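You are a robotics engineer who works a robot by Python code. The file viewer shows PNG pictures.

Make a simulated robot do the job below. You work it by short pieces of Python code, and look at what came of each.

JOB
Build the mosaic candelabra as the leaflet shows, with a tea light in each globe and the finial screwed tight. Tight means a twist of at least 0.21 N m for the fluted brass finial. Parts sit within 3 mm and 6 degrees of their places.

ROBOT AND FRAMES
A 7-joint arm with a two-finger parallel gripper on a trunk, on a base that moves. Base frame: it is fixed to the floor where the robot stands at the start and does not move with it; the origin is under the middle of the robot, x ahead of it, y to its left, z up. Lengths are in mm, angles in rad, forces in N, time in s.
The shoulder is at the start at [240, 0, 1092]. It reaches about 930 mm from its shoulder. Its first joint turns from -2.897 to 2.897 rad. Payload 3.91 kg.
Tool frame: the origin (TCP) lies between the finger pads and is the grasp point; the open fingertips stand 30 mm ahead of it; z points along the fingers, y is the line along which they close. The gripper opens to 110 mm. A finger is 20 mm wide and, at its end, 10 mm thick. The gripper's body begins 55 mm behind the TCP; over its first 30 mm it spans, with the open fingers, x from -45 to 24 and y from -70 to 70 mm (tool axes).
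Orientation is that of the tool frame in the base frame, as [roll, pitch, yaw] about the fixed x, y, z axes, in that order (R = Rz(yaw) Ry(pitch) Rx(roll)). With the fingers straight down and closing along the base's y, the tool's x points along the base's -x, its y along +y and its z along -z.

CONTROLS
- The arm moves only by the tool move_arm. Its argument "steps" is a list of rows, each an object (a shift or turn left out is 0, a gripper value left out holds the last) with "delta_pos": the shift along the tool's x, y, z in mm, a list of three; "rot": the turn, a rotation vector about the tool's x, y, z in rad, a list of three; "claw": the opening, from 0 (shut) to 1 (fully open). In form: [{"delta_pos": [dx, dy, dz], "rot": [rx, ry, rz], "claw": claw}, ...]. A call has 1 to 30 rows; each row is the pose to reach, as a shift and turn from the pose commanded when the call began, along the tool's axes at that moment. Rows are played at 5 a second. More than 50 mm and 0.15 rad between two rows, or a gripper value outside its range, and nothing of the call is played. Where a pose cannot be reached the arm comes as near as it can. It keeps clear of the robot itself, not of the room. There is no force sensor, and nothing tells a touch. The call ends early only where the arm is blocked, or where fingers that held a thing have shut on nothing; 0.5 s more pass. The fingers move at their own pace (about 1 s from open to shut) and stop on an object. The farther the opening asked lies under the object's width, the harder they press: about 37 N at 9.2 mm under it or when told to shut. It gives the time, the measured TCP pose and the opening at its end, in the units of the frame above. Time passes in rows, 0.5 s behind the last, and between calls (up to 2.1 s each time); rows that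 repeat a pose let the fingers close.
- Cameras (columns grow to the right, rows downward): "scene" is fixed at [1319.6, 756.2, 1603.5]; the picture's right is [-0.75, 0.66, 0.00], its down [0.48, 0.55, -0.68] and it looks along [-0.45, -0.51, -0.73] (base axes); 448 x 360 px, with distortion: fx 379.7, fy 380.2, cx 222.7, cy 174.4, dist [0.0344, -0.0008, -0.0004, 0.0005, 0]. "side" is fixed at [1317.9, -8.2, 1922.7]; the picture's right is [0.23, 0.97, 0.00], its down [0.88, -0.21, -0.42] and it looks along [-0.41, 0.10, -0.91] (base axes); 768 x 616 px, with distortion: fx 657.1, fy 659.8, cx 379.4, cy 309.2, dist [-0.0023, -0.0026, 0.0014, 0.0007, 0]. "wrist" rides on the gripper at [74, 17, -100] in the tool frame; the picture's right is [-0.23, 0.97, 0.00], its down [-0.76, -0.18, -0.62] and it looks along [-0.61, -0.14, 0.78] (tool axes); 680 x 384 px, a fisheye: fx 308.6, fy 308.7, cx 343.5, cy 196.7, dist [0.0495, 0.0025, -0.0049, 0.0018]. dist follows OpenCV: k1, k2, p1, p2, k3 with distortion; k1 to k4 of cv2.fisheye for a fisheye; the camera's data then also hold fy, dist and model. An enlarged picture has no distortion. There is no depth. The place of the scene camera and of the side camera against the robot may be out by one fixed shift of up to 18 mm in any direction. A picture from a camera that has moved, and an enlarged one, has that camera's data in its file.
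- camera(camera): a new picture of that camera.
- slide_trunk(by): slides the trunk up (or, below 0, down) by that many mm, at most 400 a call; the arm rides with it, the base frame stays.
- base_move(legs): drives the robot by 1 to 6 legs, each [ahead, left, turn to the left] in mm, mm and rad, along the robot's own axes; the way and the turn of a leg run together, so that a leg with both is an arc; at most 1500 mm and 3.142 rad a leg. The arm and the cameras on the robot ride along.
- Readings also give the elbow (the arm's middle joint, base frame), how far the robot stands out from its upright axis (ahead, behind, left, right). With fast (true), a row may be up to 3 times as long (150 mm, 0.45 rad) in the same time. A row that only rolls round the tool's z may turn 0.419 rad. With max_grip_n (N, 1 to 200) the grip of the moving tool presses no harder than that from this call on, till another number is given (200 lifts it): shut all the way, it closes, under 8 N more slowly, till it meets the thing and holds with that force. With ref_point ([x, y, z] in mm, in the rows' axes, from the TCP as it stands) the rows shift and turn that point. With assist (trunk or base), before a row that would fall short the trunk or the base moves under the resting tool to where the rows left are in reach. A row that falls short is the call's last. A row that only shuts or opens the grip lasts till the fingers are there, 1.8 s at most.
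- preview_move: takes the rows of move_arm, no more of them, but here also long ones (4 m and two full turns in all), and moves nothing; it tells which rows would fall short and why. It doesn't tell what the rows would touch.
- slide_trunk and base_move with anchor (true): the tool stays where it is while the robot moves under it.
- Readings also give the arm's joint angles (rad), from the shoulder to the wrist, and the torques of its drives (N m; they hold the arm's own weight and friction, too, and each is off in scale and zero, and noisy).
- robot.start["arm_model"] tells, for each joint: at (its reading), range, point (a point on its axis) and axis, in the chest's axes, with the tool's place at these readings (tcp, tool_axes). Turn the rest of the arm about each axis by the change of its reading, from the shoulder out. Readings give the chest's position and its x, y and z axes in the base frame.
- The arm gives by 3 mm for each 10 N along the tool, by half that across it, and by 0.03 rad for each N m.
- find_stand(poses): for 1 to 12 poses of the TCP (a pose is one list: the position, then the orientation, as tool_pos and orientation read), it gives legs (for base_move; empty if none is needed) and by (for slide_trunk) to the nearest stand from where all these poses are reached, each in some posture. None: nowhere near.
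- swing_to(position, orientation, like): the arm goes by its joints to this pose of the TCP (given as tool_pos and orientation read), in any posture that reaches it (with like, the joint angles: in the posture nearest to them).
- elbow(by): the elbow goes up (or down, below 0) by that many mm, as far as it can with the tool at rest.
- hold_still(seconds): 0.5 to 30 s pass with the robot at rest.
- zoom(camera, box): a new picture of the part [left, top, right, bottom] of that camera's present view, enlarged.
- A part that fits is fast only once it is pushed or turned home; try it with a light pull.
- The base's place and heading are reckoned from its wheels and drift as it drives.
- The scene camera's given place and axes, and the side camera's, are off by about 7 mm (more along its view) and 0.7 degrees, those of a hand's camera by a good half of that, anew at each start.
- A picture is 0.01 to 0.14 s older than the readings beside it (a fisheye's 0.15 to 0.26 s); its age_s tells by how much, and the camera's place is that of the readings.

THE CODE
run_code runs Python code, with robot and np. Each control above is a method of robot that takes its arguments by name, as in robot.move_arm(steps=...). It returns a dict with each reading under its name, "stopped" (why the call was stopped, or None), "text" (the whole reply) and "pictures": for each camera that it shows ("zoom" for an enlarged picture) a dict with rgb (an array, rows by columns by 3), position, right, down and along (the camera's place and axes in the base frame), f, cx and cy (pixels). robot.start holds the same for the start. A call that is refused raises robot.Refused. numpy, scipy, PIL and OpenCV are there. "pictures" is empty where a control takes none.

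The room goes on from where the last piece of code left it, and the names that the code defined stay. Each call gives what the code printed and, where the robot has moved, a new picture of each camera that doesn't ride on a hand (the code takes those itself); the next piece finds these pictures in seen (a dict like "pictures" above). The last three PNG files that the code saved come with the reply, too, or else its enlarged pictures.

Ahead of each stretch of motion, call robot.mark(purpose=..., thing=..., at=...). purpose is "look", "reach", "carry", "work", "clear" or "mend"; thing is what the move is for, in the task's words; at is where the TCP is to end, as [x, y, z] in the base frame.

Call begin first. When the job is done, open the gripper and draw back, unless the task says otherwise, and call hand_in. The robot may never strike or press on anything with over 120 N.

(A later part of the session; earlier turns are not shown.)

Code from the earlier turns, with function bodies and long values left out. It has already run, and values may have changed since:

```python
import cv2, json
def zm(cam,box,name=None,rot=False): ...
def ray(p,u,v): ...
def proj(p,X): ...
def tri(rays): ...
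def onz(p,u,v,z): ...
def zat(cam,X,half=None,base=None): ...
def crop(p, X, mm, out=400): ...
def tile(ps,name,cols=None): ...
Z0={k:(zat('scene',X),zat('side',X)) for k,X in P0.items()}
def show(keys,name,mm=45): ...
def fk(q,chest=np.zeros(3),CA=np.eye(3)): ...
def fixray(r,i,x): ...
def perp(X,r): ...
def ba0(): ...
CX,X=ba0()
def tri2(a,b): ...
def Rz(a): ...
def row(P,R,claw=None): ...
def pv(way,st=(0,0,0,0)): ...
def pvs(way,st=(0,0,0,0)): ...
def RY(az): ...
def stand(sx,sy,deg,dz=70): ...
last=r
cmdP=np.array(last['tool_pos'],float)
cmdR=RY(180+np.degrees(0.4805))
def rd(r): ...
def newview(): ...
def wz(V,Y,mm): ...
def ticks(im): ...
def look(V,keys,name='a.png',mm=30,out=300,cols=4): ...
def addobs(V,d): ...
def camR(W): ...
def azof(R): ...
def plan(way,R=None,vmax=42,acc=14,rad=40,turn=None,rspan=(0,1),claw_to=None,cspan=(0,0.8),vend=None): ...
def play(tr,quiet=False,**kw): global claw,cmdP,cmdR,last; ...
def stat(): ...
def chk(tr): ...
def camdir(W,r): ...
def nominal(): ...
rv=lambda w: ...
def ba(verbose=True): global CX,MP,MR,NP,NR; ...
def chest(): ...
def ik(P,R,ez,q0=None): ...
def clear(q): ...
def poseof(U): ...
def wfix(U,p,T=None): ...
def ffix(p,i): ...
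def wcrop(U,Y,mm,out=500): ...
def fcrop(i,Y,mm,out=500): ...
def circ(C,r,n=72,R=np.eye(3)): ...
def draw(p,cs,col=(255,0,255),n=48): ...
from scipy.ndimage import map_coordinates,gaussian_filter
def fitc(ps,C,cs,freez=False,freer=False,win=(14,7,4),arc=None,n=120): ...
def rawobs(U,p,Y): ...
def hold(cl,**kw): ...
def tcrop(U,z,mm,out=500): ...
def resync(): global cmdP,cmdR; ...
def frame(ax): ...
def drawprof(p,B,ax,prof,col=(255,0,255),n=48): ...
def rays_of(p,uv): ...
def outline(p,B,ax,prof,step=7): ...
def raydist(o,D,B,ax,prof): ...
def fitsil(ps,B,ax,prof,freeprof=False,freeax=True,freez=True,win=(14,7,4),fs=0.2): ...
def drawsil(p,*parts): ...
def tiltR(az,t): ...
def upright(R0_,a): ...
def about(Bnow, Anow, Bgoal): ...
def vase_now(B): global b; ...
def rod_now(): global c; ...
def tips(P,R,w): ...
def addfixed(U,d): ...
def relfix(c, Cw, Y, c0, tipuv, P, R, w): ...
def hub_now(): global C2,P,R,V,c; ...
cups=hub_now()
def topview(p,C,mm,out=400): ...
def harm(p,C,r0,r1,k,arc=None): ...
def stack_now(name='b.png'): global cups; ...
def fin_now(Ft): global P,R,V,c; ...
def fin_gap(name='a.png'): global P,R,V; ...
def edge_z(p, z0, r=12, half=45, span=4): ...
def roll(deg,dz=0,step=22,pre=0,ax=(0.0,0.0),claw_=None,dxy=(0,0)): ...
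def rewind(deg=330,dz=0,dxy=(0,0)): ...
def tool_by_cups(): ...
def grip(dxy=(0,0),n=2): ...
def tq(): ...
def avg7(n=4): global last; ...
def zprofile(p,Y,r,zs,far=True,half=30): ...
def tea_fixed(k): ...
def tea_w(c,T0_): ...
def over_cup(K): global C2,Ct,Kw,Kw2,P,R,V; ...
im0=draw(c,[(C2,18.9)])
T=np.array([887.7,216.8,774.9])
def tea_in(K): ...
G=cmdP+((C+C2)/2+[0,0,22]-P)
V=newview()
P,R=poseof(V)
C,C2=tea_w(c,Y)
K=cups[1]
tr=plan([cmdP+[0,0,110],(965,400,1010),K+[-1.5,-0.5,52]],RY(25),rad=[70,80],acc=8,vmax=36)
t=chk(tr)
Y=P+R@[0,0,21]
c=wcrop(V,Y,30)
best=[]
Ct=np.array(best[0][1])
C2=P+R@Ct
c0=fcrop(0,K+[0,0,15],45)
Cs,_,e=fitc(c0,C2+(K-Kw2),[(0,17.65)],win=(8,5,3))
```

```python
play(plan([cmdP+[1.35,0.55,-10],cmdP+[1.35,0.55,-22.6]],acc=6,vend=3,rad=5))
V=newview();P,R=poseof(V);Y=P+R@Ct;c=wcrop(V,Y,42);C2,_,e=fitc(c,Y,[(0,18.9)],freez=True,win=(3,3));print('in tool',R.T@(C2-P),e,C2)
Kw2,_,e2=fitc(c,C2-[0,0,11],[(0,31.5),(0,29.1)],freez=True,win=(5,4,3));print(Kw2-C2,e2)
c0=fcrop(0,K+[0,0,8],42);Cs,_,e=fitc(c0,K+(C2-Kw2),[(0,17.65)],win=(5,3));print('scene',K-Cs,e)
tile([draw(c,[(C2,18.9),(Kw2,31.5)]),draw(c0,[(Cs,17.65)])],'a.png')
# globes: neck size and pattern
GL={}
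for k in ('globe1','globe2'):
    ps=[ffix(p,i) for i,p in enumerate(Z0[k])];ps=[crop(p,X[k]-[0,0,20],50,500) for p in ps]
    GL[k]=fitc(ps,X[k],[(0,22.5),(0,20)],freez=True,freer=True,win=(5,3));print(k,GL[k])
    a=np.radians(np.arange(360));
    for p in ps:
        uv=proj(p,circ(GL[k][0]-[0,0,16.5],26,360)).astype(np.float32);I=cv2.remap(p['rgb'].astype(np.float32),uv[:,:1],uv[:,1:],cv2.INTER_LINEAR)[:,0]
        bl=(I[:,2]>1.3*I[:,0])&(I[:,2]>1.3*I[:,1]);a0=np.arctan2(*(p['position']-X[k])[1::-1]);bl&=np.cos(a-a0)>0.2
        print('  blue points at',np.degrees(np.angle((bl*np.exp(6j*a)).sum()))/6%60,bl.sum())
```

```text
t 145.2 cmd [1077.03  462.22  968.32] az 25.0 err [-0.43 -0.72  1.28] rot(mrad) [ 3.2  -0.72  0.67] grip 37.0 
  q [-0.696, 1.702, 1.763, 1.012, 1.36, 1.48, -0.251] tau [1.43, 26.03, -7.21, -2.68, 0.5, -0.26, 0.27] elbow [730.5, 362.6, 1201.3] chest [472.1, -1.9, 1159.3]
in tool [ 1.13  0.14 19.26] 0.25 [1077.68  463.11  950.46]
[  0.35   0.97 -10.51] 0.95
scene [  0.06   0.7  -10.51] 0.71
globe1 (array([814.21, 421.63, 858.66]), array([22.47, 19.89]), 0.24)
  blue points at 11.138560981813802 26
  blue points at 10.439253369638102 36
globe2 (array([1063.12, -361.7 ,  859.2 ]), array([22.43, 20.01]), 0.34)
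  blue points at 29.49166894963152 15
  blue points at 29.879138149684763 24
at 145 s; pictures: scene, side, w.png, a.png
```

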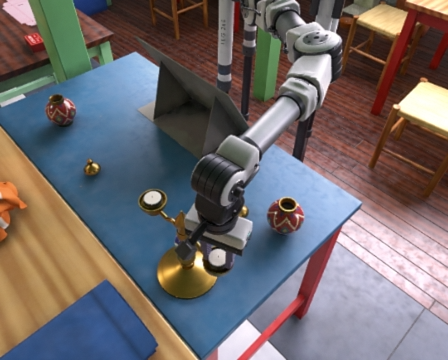

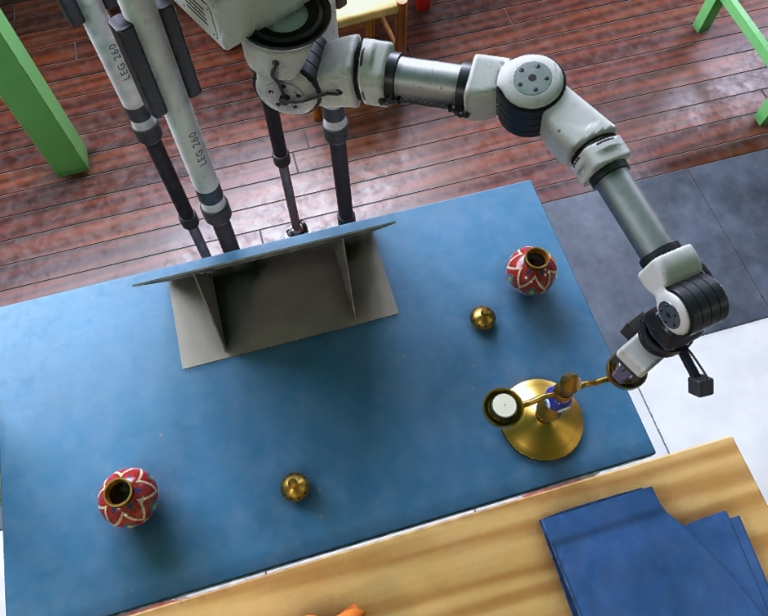

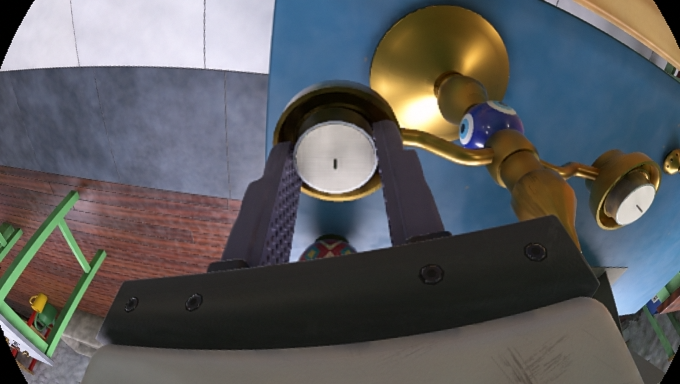

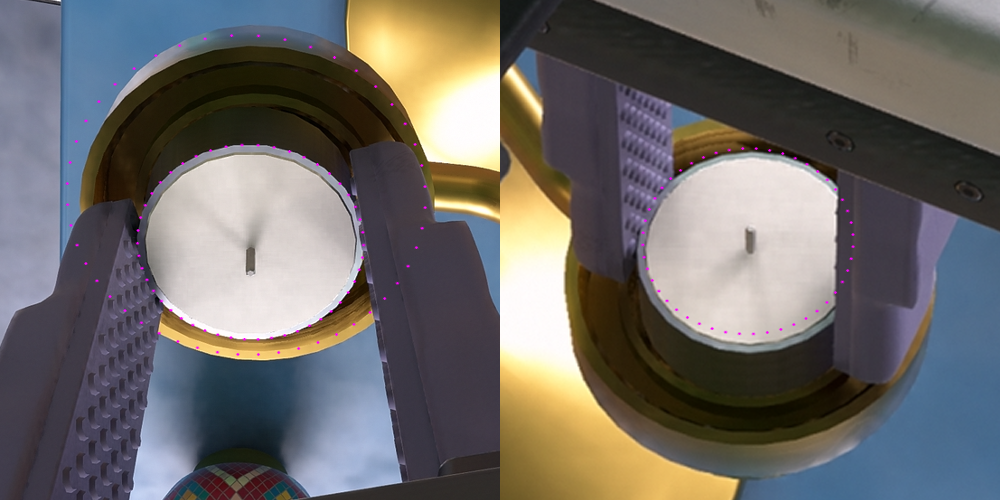

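```python
def fitms(ps,C,cs,span=2.0,dz=(0,),**kw):
    if isinstance(ps,dict):ps=[ps]
    # coarse search for the strongest edges, then refine
    gs=[]
    for p in ps:
        im=gaussian_filter(p['rgb'].astype(np.float32),(1.3,1.3,0));gy,gx=np.gradient(im,axis=(0,1));gs.append((gx,gy))
    best=(-1,None);n=90
    for z in dz:
      for x in np.arange(-span,span+.01,.35):
        for y in np.arange(-span,span+.01,.35):
            s=0
            for p,(gx,gy) in zip(ps,gs):
                for h,r in cs:
                    uv=proj(p,circ(C+[x,y,z+h],r,n)).astype(np.float32);t=np.roll(uv,-1,0)-np.roll(uv,1,0);t/=np.linalg.norm(t,axis=1)[:,None]
                    g=cv2.remap(gx,uv[:,:1].copy(),uv[:,1:].copy(),1)[:,0]*t[:,1:]-cv2.remap(gy,uv[:,:1].copy(),uv[:,1:].copy(),1)[:,0]*t[:,:1]
                    s+=np.sqrt(np.linalg.norm(g,axis=1)).sum()
            if s>best[0]:best=(s,C+[x,y,z])
    return fitc(ps,best[1],cs,win=(4,3),**kw)
Kw2,_,e2=fitms(c,C2-[0,0,11],[(0,31.5),(0,29.1)],span=3,dz=(-1.5,0,1.5),freez=True);print(Kw2-C2,e2)
Cs,_,e=fitms(c0,K+(C2-Kw2),[(-0.3,17.65),(0,18.9)]);Ks,_,e3=fitms(c0,K,[(0,31.5),(0,29.1)]);print('scene',Ks-Cs,Ks-K,e,e3)
tile([draw(c,[(C2,18.9),(Kw2,31.5)]),draw(c0,[(Cs,18.9),(Ks,31.5)])],'a.png')
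```

```text
[ -0.99  -1.27 -10.93] 0.22
scene [ -0.79  -1.37 -10.93] [ 0.1 -0.   0. ] 0.8 0.42
at 145 s; pictures: a.png
```

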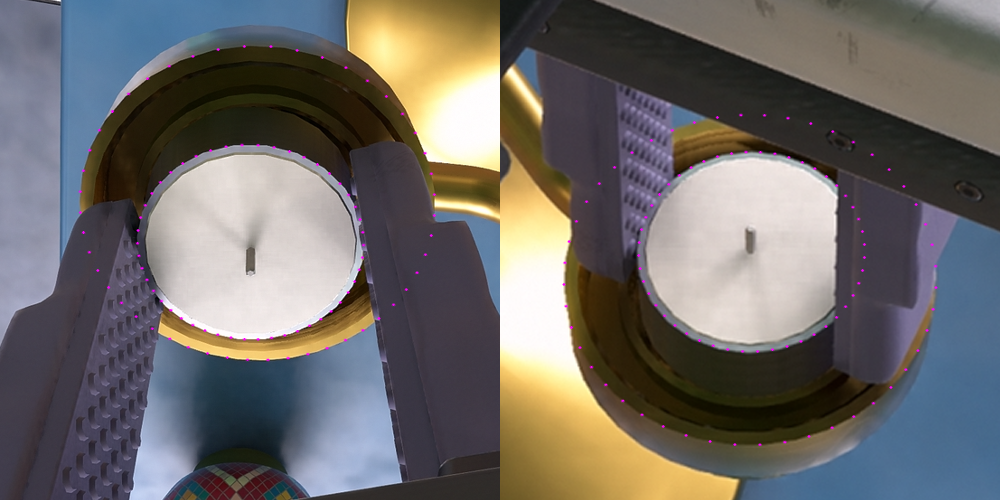

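```python
robot.mark(purpose='carry',thing='second tea light',at=(cmdP+[-0.9,-1.3,0]).tolist())
P_=cmdP+[-0.9,-1.3,0.3]
play([(P_,cmdR,None),(P_,cmdR,0.48)])
if last['grip_width']<44: hold(0.48)
GT=GL['globe1'][0]
robot.mark(purpose='reach',thing='mosaic globe',at=(GT+[0,0,18]).tolist())
tr=plan([cmdP+[0,0,42],(880,440,1010),GT+[0,0,100],GT+[0,0,48]],RY(32),rad=[28,80,45],claw_to=0.56,cspan=(0.2,0.7),rspan=(0.2,0.8))
t=chk(tr);assert t.startswith('every'),t
play(tr)
V=newview();P,R=poseof(V);c=wcrop(V,GT,35)
NK=[(0,22.45),(0,19.95)]
C,_,e=fitms(c,GT,NK,span=3.5);C2,_,e2=fitc(c,C,NK,freez=True,win=(3,3));print(C-GT,e,C2-GT,e2,P-cmdP)
c0=fcrop(0,GT+[0,0,10],60)
tile([draw(c,[(C2,22.45)]),draw(c0,[(GT,22.45)]+tips(P,R,last['grip_width']))],'a.png');tile(tea_in(K),'b.png')
```

```text
t 146.1 cmd [1076.13  460.92  968.62] az 25.0 err [0.47 0.38 2.38] rot(mrad) [ 3.62 -1.62  0.67] grip 52.8 
  q [-0.702, 1.703, 1.763, 1.025, 1.36, 1.478, -0.258] tau [2.15, 25.97, -7.82, -2.3, -0.09, 0.39, 0.25] elbow [729.3, 364.1, 1199.9] chest [472.5, -1.6, 1159.1]
t 148.9 cmd [814.21 421.63 906.66] az 32.0 err [1.79 1.17 0.44] rot(mrad) [2.83 4.13 2.49] grip 59.9 
  q [-1.443, 1.738, 1.817, 1.967, 1.51, 1.285, -0.574] tau [1.93, 20.34, -10.43, -1.9, 0.07, 0.37, 0.19] elbow [470.6, 391.2, 1214.3] chest [472.9, -0.6, 1160.8]
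[0.29 0.2  0.  ] 0.5 [0.51 0.27 0.48] 0.04 [ 0.91  1.24 -0.06]
tea in cup [ 0.78 -0.1   8.17] 0.51
at 149 s; pictures: scene, side, w.png, a.png, b.png
```

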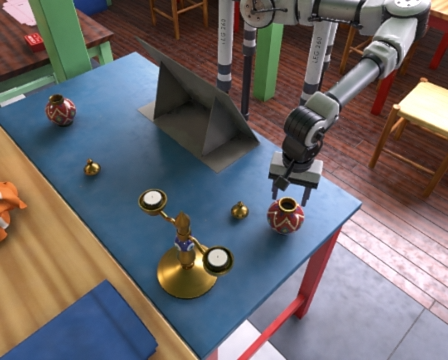

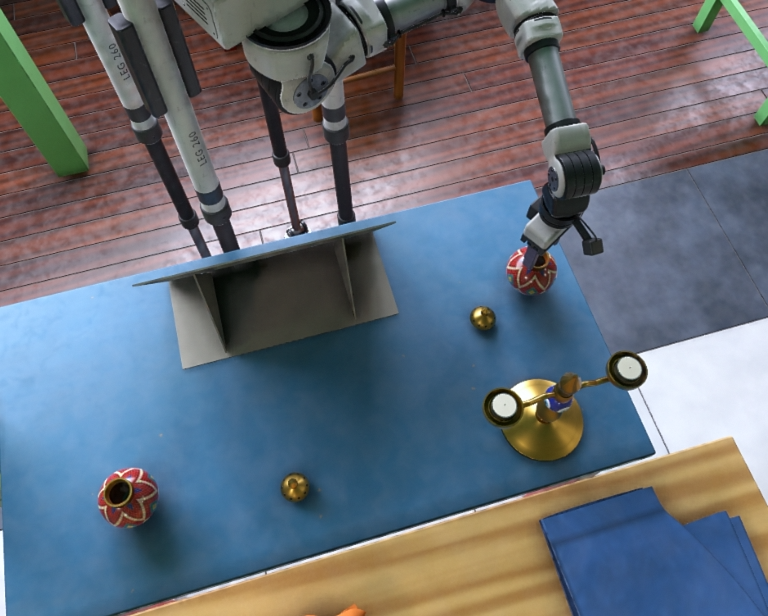

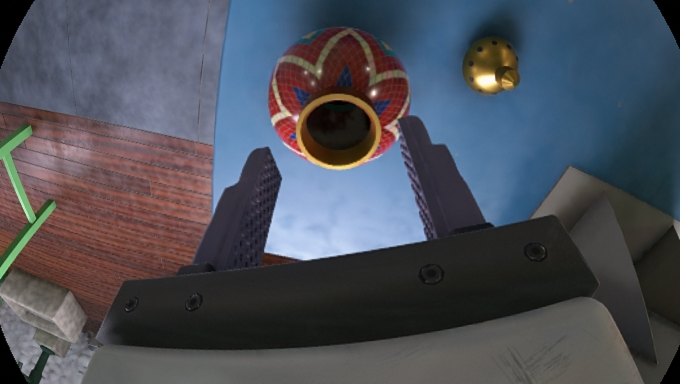

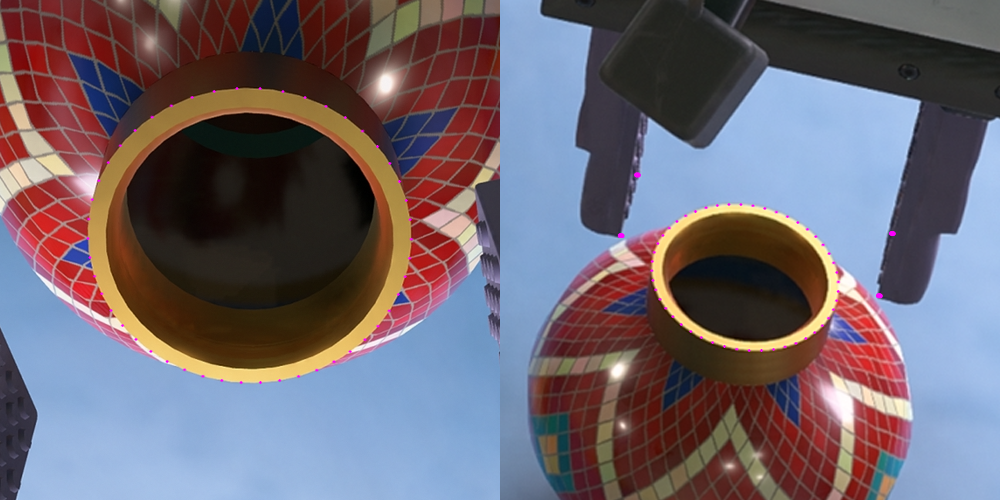

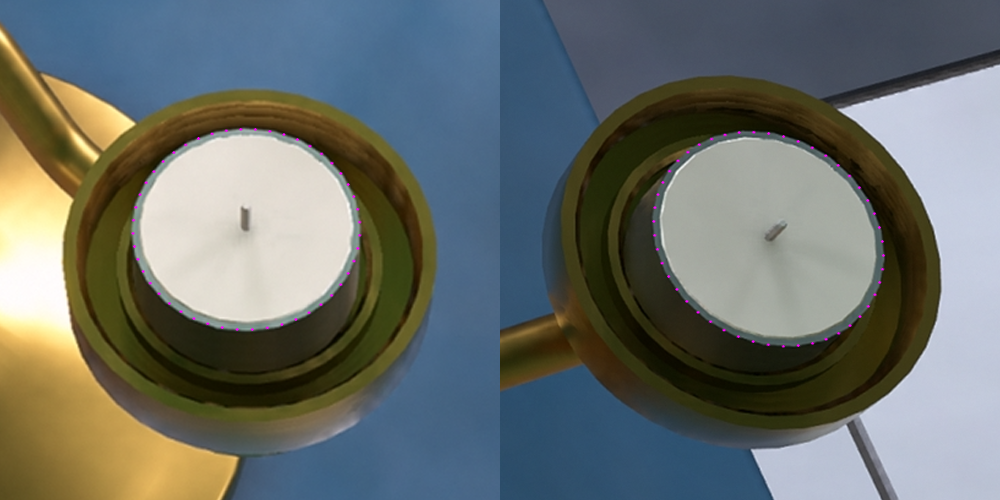

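```python
zs=np.arange(-8,-17,-0.25);pr=zprofile(c0,GT,22.45,zs,far=False);nh=-zs[np.linalg.norm(np.gradient(pr,axis=0),axis=1).argmax()];print('neck height',nh)
assert 11<nh<15
def take_globe(Cw):
    global V,P,R,Ct
    G=cmdP+(Cw+[0,0,30-(nh-0.8)]-P)
    play(plan([G+[0,0,18],G],acc=8,vend=4,rad=8),quiet=True)
    play([(cmdP,cmdR,0.0)]*4)
    V=newview();P,R=poseof(V);Y=P+R@[0,0,30.8-nh];c=wcrop(V,Y,35)
    C,_,e=fitms(c,Y,NK,dz=(-1.5,0,1.5),freez=True);Ct=R.T@(C-P);print('in tool',Ct,e);tile([draw(c,[(C,22.45)])],'a.png')
take_globe((C+C2)/2)
robot.mark(purpose='carry',thing='mosaic globe',at=(K+[0,0,110]).tolist())
play(plan([cmdP+[0,0,15]],acc=5,vmax=10))
V=newview();P,R=poseof(V);Y=P+R@Ct;c=wcrop(V,Y,35);C,_,e=fitms(c,Y,NK,span=1,freez=True);print('in tool',R.T@(C-P),e,C-GT);tile([draw(c,[(C,22.45)])],'b.png')
```

```text
neck height 14.0
t 151.6 cmd [813.7  420.63 875.76] az 32.0 err [ 1.    0.87 -0.26] rot(mrad) [2.83 4.13 2.49] grip 44.8 
  q [-1.433, 1.7, 1.873, 1.96, 1.566, 1.248, -0.588] tau [1.46, 20.16, -11.28, -0.85, 0.09, 0.29, 0.13] elbow [473.0, 397.3, 1198.3] chest [472.9, -0.6, 1160.8]
in tool [ 1.04  0.07 15.87] 0.22
t 153.1 cmd [813.7  420.63 890.76] az 32.0 err [ 1.9  -0.13  0.14] rot(mrad) [4.52 5.2  2.49] grip 44.8 
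  q [-1.436, 1.723, 1.847, 1.967, 1.536, 1.265, -0.583] tau [0.56, 19.81, -10.72, -1.79, 0.15, 0.15, 0.26] elbow [472.0, 393.6, 1208.0] chest [473.0, -0.5, 1160.8]
in tool [ 0.99  0.04 15.99] 0.24 [ 1.31 -0.   16.13]
at 153 s; pictures: scene, side, a.png, w.png, b.png
```

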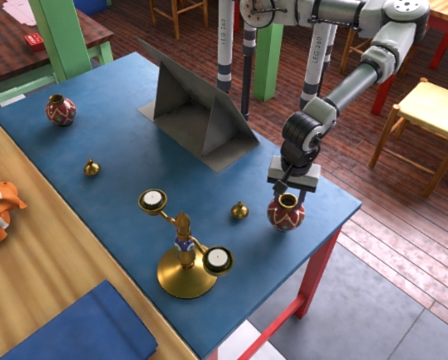

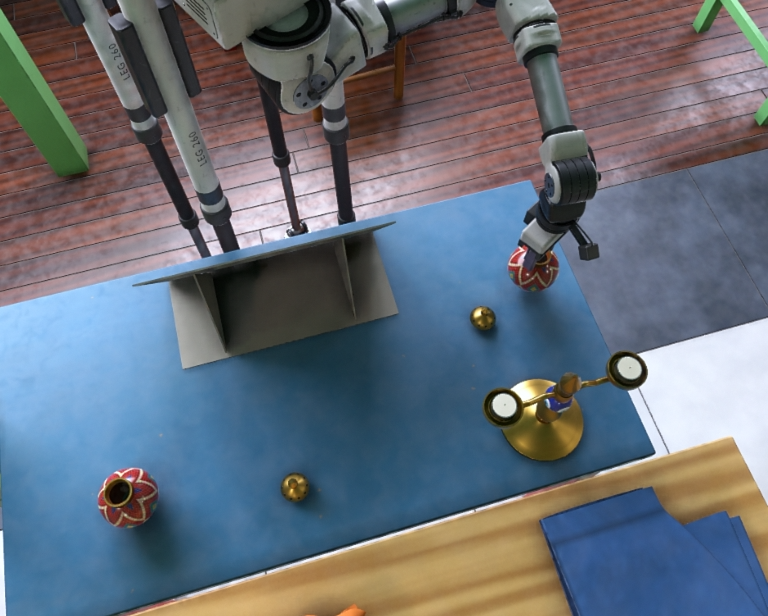

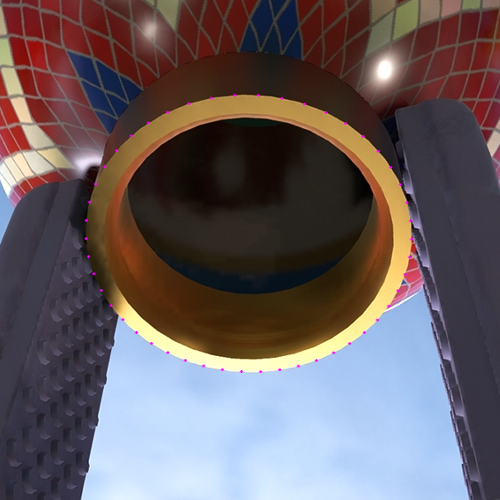

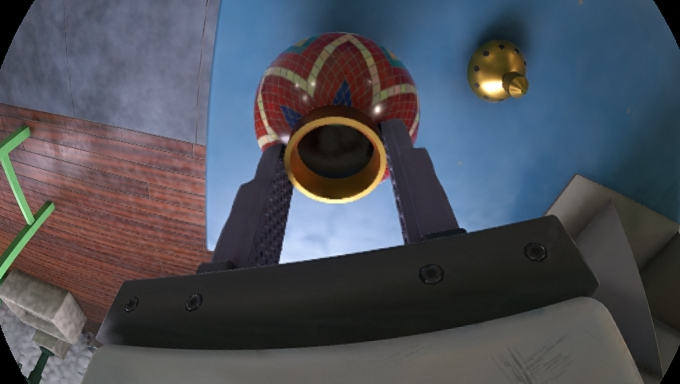

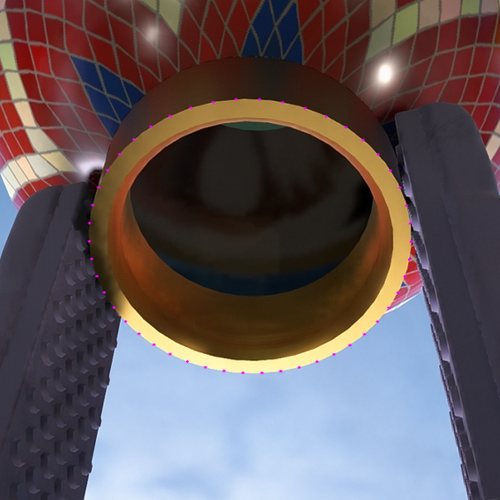

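```python
hs=np.array([13,18,25,33,42,50,58,66,74,80,86.]);GP_=[(0,26.3),(12,26.3)]+[(h,48.5*np.sqrt(max(0.2,1-((h-47.5)/43.3)**2))) for h in hs]+[(86.3,22.45),(100,22.45)]
Gb=GL['globe1'][0]-[0,0,100];ps=[crop(ffix(p,i),Gb+[0,0,50],62,500) for i,p in enumerate(Z0['globe1'])]
B_,A_,GPF,e=fitsil(ps,Gb,[0,0,1],GP_,freeprof=False,freeax=False,win=(8,5,3));print(B_-Gb,e);GOFF=B_-Gb
tile([drawsil(p,(B_,A_,GPF)) for p in ps],'b.png')
tr=plan([cmdP+[0,0,110],(960,447,1088),K+[0,0,26+116]-RY(25)@[Ct[0],Ct[1],0]+[-0.6,-0.9,0]],RY(25),rad=[70,60],acc=7,vmax=32,rspan=(0.2,0.9))
t=chk(tr);assert t.startswith('every'),t
play(tr)
def globe_now(K):
    global V,P,R,Bg
    V=newview();P,R=poseof(V);Y=P+R@Ct;c=wcrop(V,Y,35);C,_,e=fitms(c,Y,NK,span=1,freez=True);print('in tool',R.T@(C-P),e,'top-K by arm',C-K,'axis',-R[:,2]*100)
    ps=[fcrop(i,C-[0,0,60],75,600) for i in (0,1)]
    Cs,_,e=fitms(ps[0],C,NK);print('neck-K scene',Cs-K,e)
    Bg,A_,_,e=fitsil(ps,C-[0,0,100]+GOFF,[0,0,1],GPF,freeax=False,win=(10,6,4,3));print('body-K',Bg-GOFF-K,e)
    tile([drawsil(dict(p,rgb=draw(p,[(K,31.5),(Cs,22.45)],col=(0,255,0))),(Bg,A_,GPF)) for p in ps],'a.png');Bg=Bg-GOFF
globe_now(K)
```

```text
[-1.45 -0.15 -0.8 ] 0.243
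t 156.9 cmd [1075.61  460.9  1080.92] az 25.0 err [ 1.09 -0.   -1.72] rot(mrad) [2.88 4.67 4.66] grip 44.8 
  q [-0.674, 1.843, 1.695, 0.942, 1.283, 1.635, -0.222] tau [2.05, 29.44, -8.56, -3.19, 0.14, 0.45, 0.23] elbow [735.3, 351.7, 1251.2] chest [473.0, -0.5, 1160.8]
in tool [ 0.96  0.02 16.06] 0.25 top-K by arm [ -0.51  -0.71 124.3 ] axis [  0.38  -0.32 100.  ]
neck-K scene [  0.03  -0.15 124.3 ] 0.39
body-K [ 0.17  0.34 25.22] 0.221
at 157 s; pictures: scene, side, b.png, w.png, a.png
```

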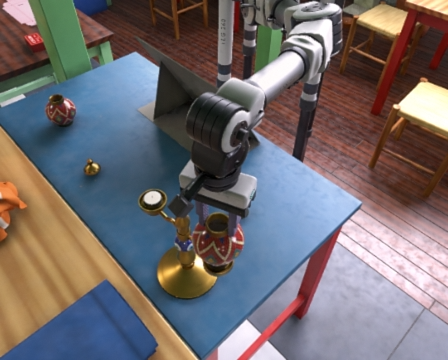

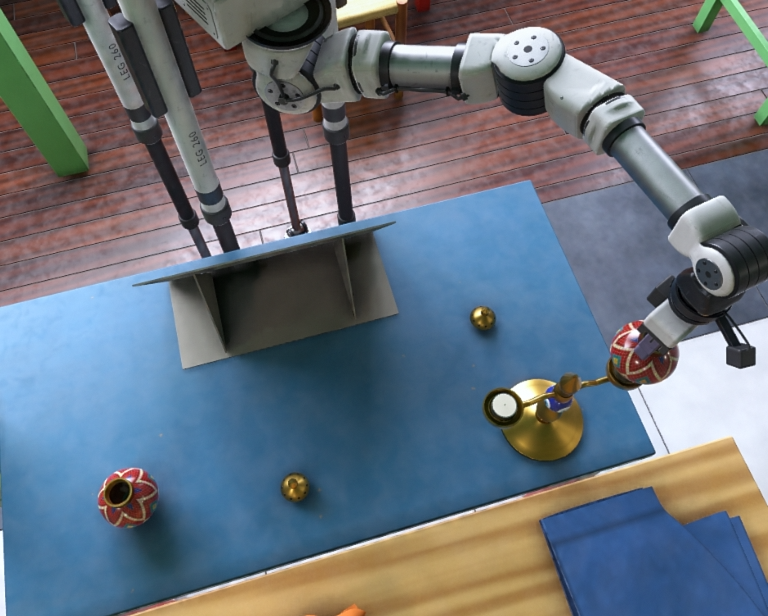

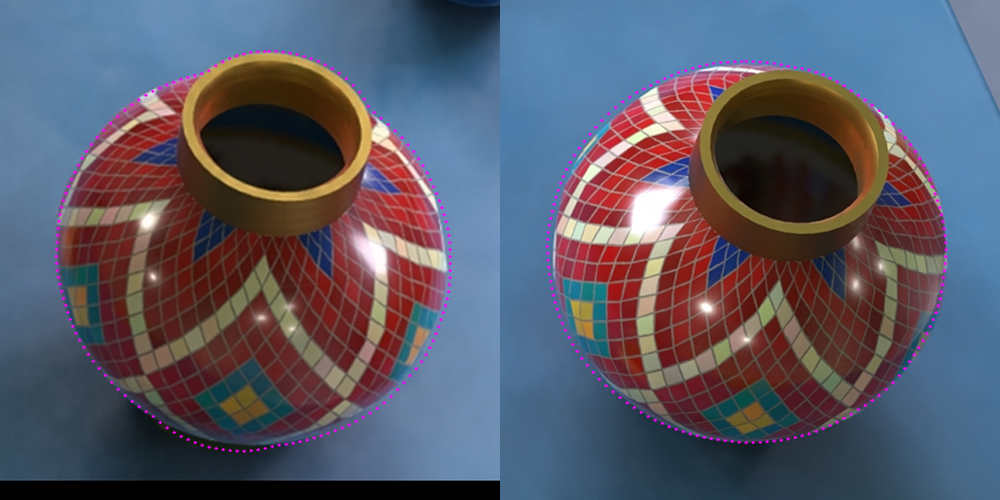

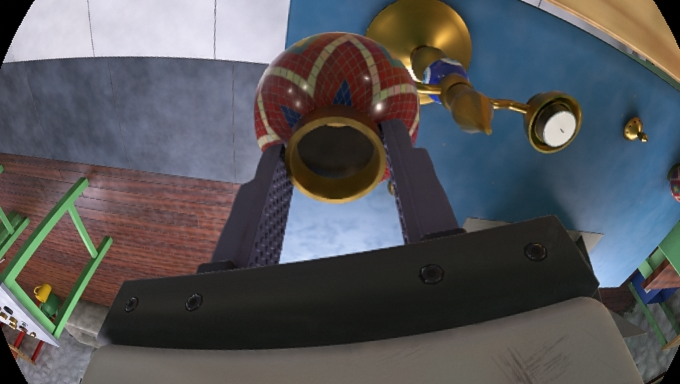

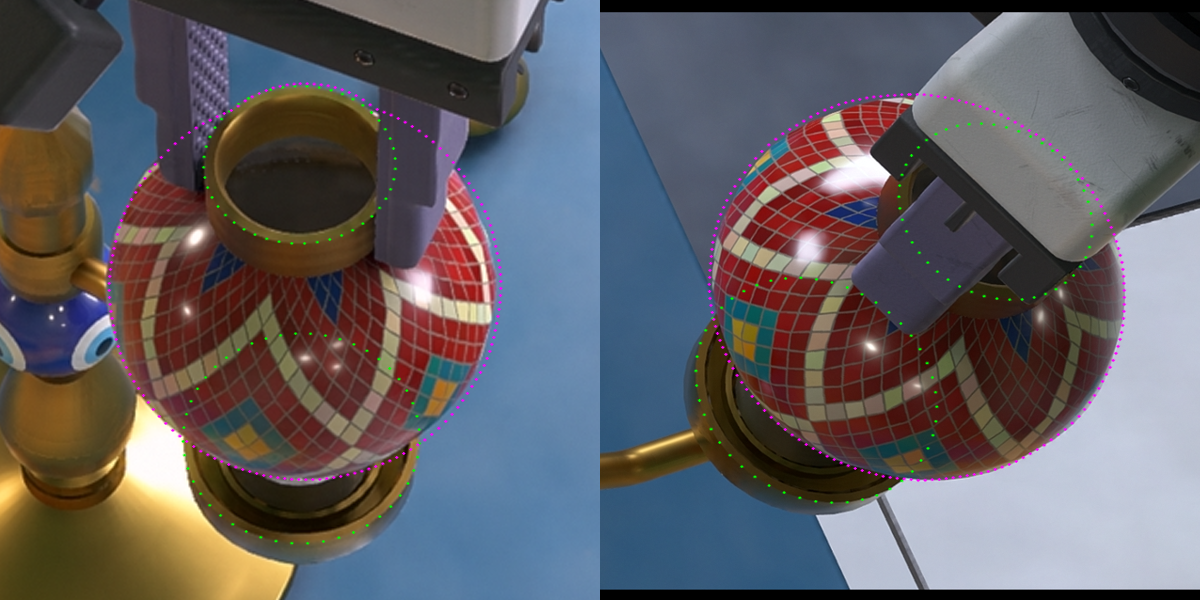

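```python
ps0=[crop(ffix(p,i),Gb+[0,0,50],62,500) for i,p in enumerate(Z0['globe1'])];bb=[]
for rm in (47.2,47.6,48):
    for hc in (47.5,48.5,49.5):
        g=[(0,26),(12,26)]+[(h,rm*np.sqrt(max(0.2,1-((h-hc)/42.3)**2))) for h in hs]+[(86.3,22.45),(100,22.45)]
        B_,A_,_,e=fitsil(ps0,Gb,[0,0,1],g,freeax=False,win=(6,4));bb.append((e,rm,hc,B_-Gb,g))
bb.sort(key=lambda t:t[0]+0.03*np.linalg.norm(t[3]));print([b_[:4] for b_ in bb[:3]]);GPF=np.array(bb[0][4]);GOFF=bb[0][3]
globe_now(K)
d=(K-Bg)[:2]*0.7;assert np.linalg.norm(d)<1.2
play(plan([cmdP+[d[0],d[1],-24]],acc=6,vend=4,vmax=10))
globe_now(K)
```

```text
[(0.208, 47.6, 49.5, array([-0.01, -0.06, -0.09])), (0.213, 48, 48.5, array([-0.11, -0.2 , -0.07])), (0.221, 48, 49.5, array([-0.04, -0.16, -0.48]))]
in tool [ 0.96  0.02 16.05] 0.25 top-K by arm [ -0.51  -0.71 124.31] axis [  0.38  -0.32 100.  ]
neck-K scene [  0.03  -0.15 124.31] 0.4
body-K [-0.18 -0.29 23.71] 0.193
t 158.3 cmd [1075.74  461.11 1056.92] az 25.0 err [ 2.06 -0.61 -1.12] rot(mrad) [2.88 4.67 4.66] grip 44.8 
  q [-0.684, 1.813, 1.707, 0.972, 1.297, 1.599, -0.236] tau [0.46, 30.64, -9.78, -2.51, 0.08, 0.36, 0.05] elbow [735.2, 350.7, 1241.6] chest [473.1, -0.5, 1160.8]
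in tool [ 0.98  0.02 16.03] 0.2 top-K by arm [  0.54  -0.62 101.15] axis [  0.39  -0.23 100.  ]
neck-K scene [  0.96  -0.94 101.15] 0.39
body-K [ 0.97 -0.94  0.82] 0.203
at 158 s; pictures: scene, side, w.png, a.png
```

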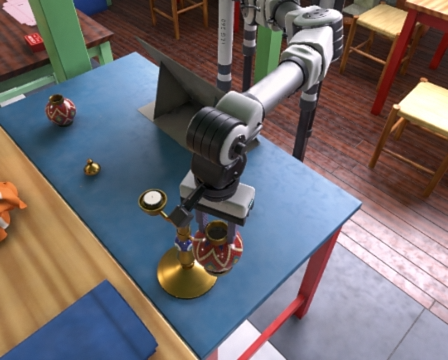

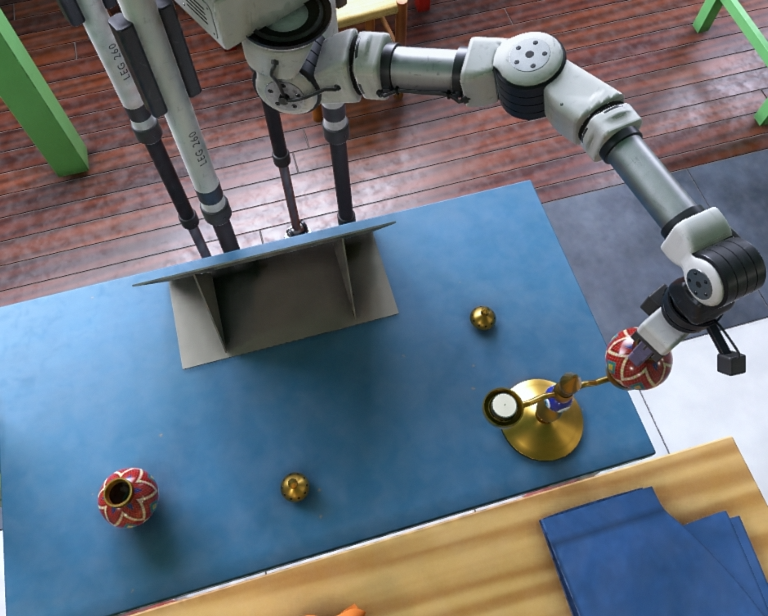

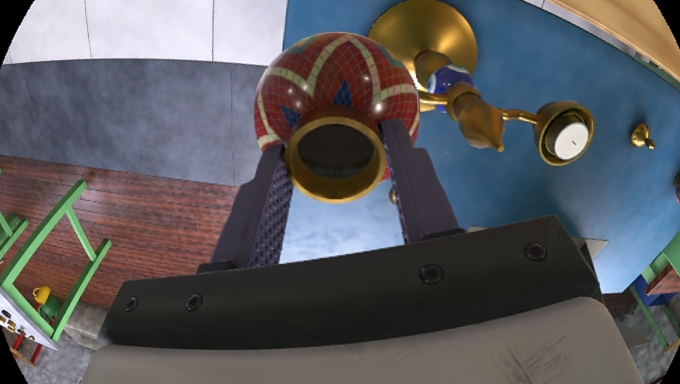

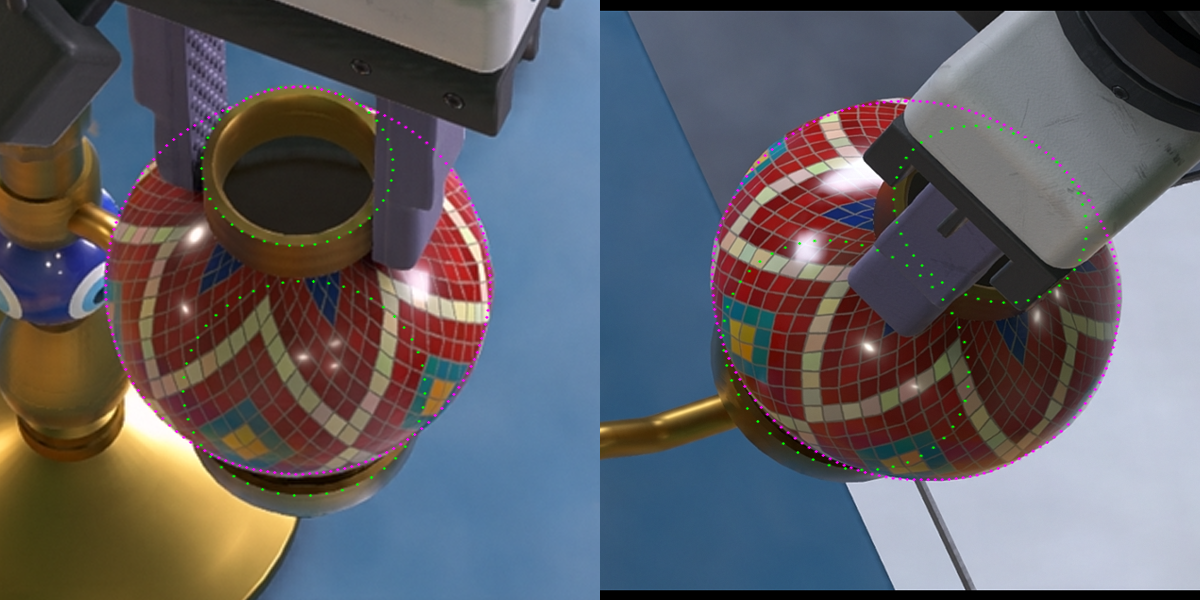

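```python
play([(cmdP+[-0.85,0.85,-d],cmdR,None) for d in (1,3.5,6.5,8.6,9.6)])
globe_now(K)
```

```text
t 159.7 cmd [1074.89  461.96 1047.32] az 25.0 err [ 0.81 -0.96  0.38] rot(mrad) [3.73 2.86 4.67] grip 44.8 
  q [-0.693, 1.803, 1.712, 0.988, 1.302, 1.585, -0.239] tau [0.85, 27.66, -8.59, -2.12, 0.14, 0.34, 0.1] elbow [729.1, 356.2, 1239.0] chest [472.9, -0.6, 1160.8]
in tool [ 0.96  0.02 16.07] 0.24 top-K by arm [-1.35 -0.43 92.79] axis [  0.28  -0.34 100.  ]
neck-K scene [-0.73  0.14 92.79] 0.39
body-K [-0.68  0.2  -8.27] 0.174
at 160 s; pictures: scene, side, w.png, a.png
```

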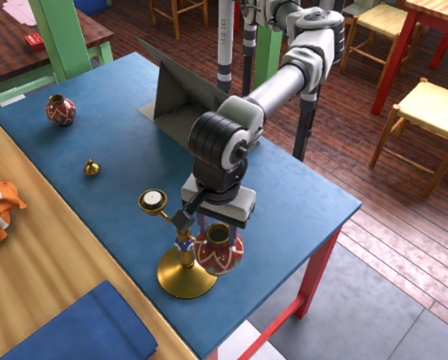

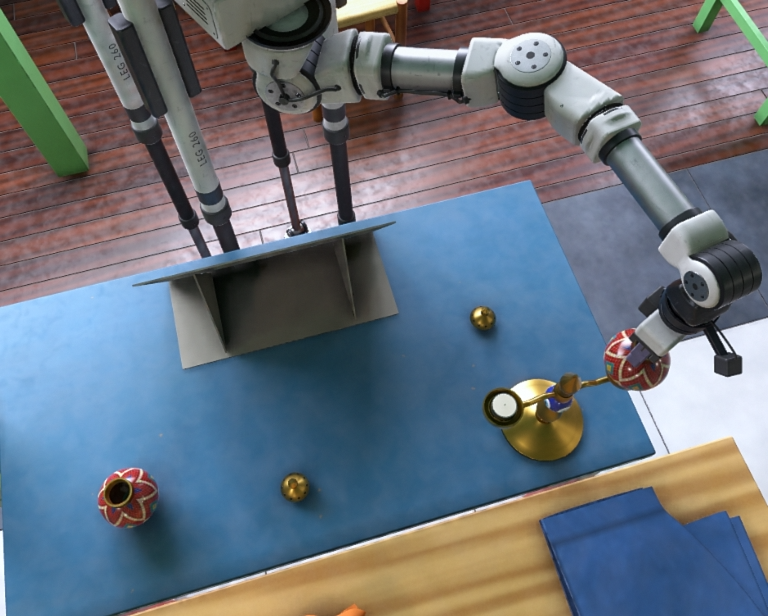

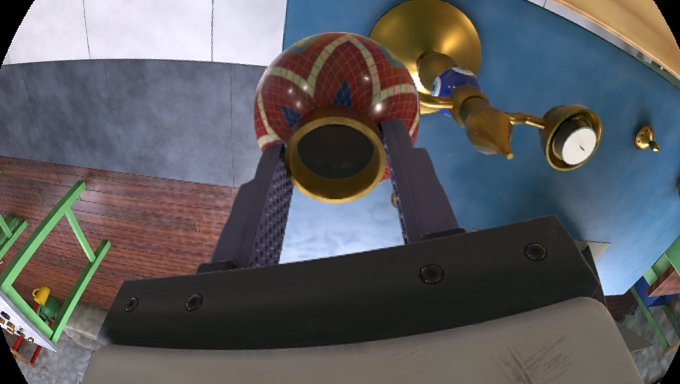

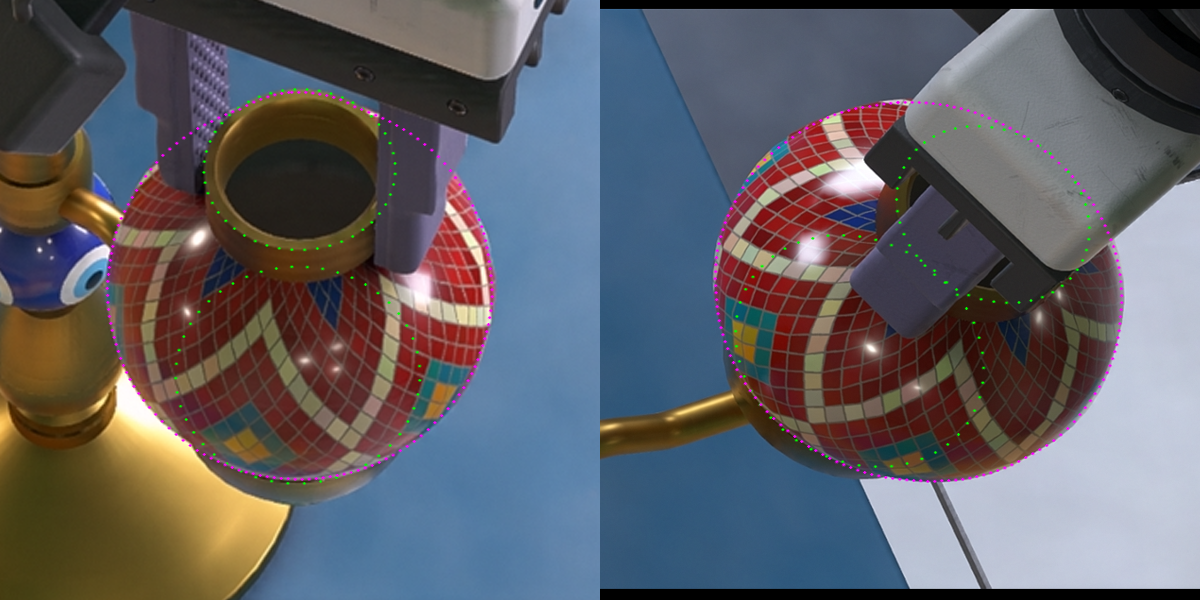

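```python
robot.mark(purpose='clear',thing='mosaic globe',at=(cmdP+[0,0,35]).tolist())
hold(0.56)
if last['grip_width']<52: hold(0.56)
GT=GL['globe2'][0]
robot.mark(purpose='reach',thing='second mosaic globe',at=(GT+[0,0,17]).tolist())
tr=plan([cmdP+[0,0,48],(1060,150,1085),GT+[0,0,115],GT+[0,0,48]],RY(51),rad=[26,150,60],rspan=(0.2,0.85),vmax=46)
t=chk(tr);assert t.startswith('every'),t
play(tr)
V=newview();P,R=poseof(V);c=wcrop(V,GT,35)
C,_,e=fitms(c,GT,NK,span=4.5,dz=(-1.5,0,1.5));C2,_,e2=fitc(c,C,NK,freez=True,win=(3,3));print(C-GT,e,C2-GT,e2,P-cmdP)
c0=fcrop(0,GT+[0,0,10],60)
tile([draw(c,[(C2,22.45)]),draw(c0,[(GT,22.45)]+tips(P,R,last['grip_width']))],'a.png')
def globe_in(K):
    ps=[fcrop(i,K+[0,0,60],65) for i in (0,1)];Cc,_,e=fitms(ps,K+[0,0,92],NK,freez=True);print('neck-K',Cc-K,e);return Cc,[draw(p,[(Cc,22.45)]) for p in ps]
N1,ims=globe_in(cups[1]);tile(ims,'b.png')
```

```text
t 160.7 cmd [1074.89  461.96 1047.32] az 25.0 err [ 0.91 -1.06 -1.32] rot(mrad) [3.73 2.86 4.67] grip 61.8 
  q [-0.693, 1.803, 1.712, 0.99, 1.302, 1.583, -0.241] tau [1.19, 28.44, -8.89, -2.7, 0.08, 0.27, 0.16] elbow [729.1, 356.2, 1239.0] chest [472.9, -0.6, 1160.8]
t 165.9 cmd [1063.12 -361.7   907.2 ] az 51.0 err [ 1.18 -0.2  -4.  ] rot(mrad) [ 4.11 -1.29 -4.11] grip 61.8 
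  q [0.632, 1.646, 1.848, 1.103, 1.375, 1.363, -2.112] tau [0.95, 27.26, -8.46, -1.64, 0.24, 0.24, 0.03] elbow [910.6, -42.3, 1180.9] chest [472.9, -1.4, 1160.4]
[-0.42  1.99 -1.5 ] 1.01 [-0.81  1.64 -2.94] 0.12 [ 1.25 -0.67 -4.05]
neck-K [-1.19  0.22 92.2 ] 0.47
at 166 s; pictures: scene, side, w.png, a.png, b.png
```

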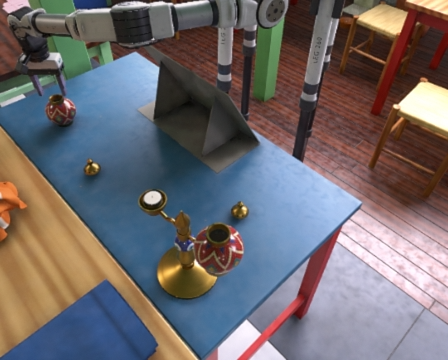

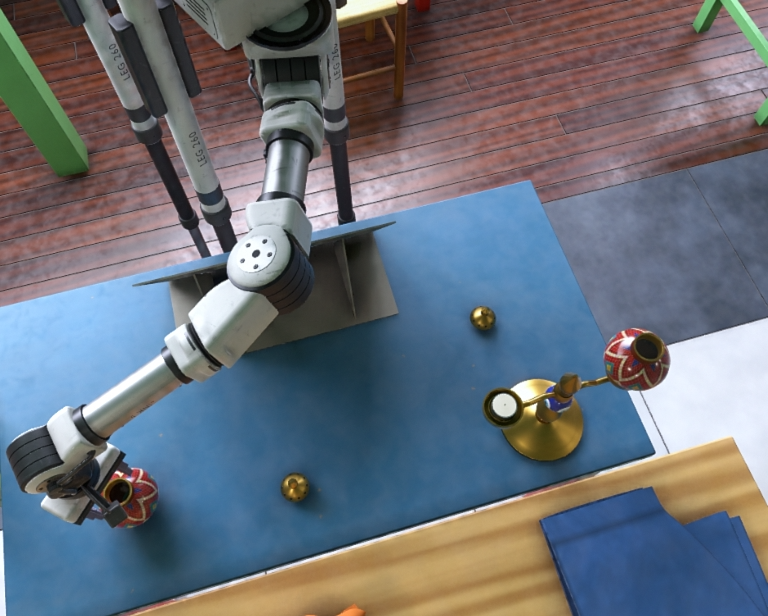

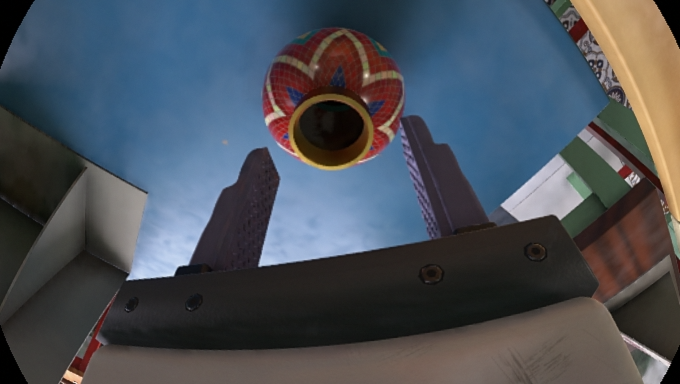

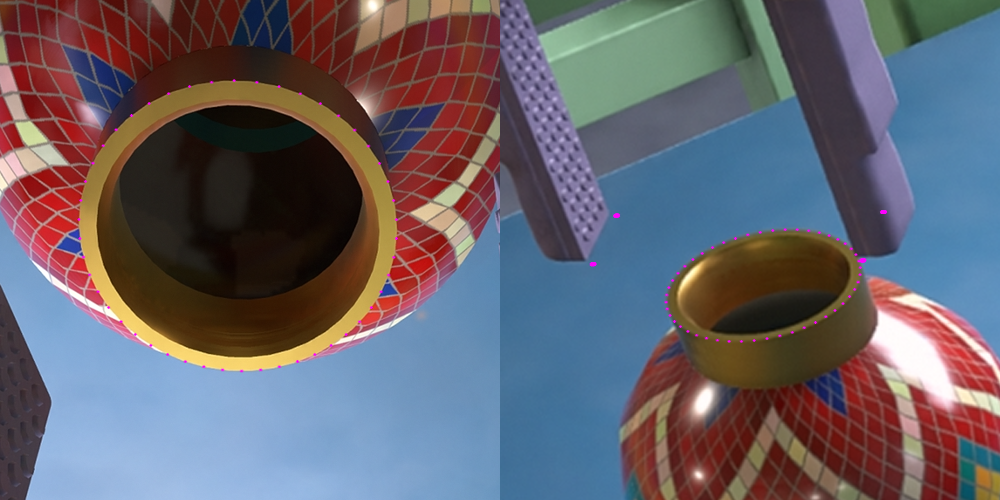

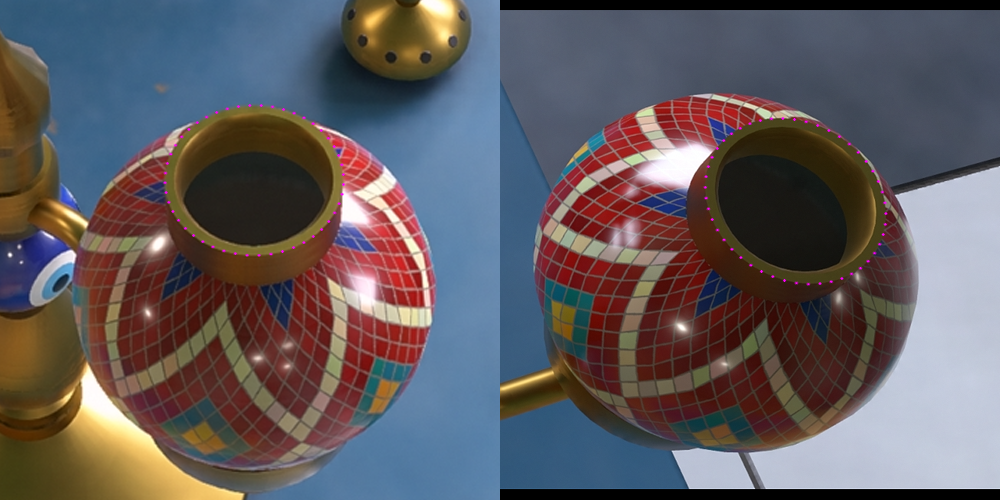

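```python
take_globe(C2+[0,0,0.4])
assert 43<last['grip_width']<45.3 and 15<Ct[2]<18.5 and abs(Ct[0])<2
K=cups[0]
robot.mark(purpose='carry',thing='second mosaic globe',at=(K+[0,0,108]).tolist())
tr=plan([cmdP+[0,0,90],(1082,60,1090),K+[0,0,26+100+Ct[2]]-RY(25)@[Ct[0],Ct[1],0]+[-0.8,0,0]],RY(25),rad=[60,120],acc=6,vmax=38,rspan=(0.2,0.9))
t=chk(tr);assert t.startswith('every'),t
print(len(tr));play(tr)
globe_now(K)
```

```text
t 168.7 cmd [1061.06 -359.39  877.51] az 51.0 err [ 1.44 -0.81 -2.51] rot(mrad) [ 3.48 -2.06 -4.12] grip 45.1 
  q [0.627, 1.611, 1.873, 1.114, 1.401, 1.321, -2.121] tau [0.94, 27.45, -9.11, -1.97, 0.08, 0.32, 0.13] elbow [913.8, -41.7, 1162.9] chest [472.9, -1.4, 1160.4]
in tool [-0.82  0.09 15.3 ] 0.06
25
t 174.1 cmd [1090.86  252.57 1080.36] az 25.0 err [ 1.54 -0.17  1.14] rot(mrad) [ 4.59  1.03 -1.33] grip 45.1 
  q [-0.648, 1.84, 1.538, 1.468, 1.311, 1.632, -0.787] tau [1.44, 24.65, -11.67, -2.81, 0.12, 0.38, 0.16] elbow [746.0, 347.9, 1255.6] chest [473.3, -1.5, 1158.8]
in tool [-0.76  0.09 15.19] 0.2 top-K by arm [ -0.75   0.81 126.87] axis [  0.07  -0.49 100.  ]
neck-K scene [ -0.38   1.09 126.87] 0.26
body-K [-0.81  0.23 25.88] 0.158
at 174 s; pictures: scene, side, w.png, a.png
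```

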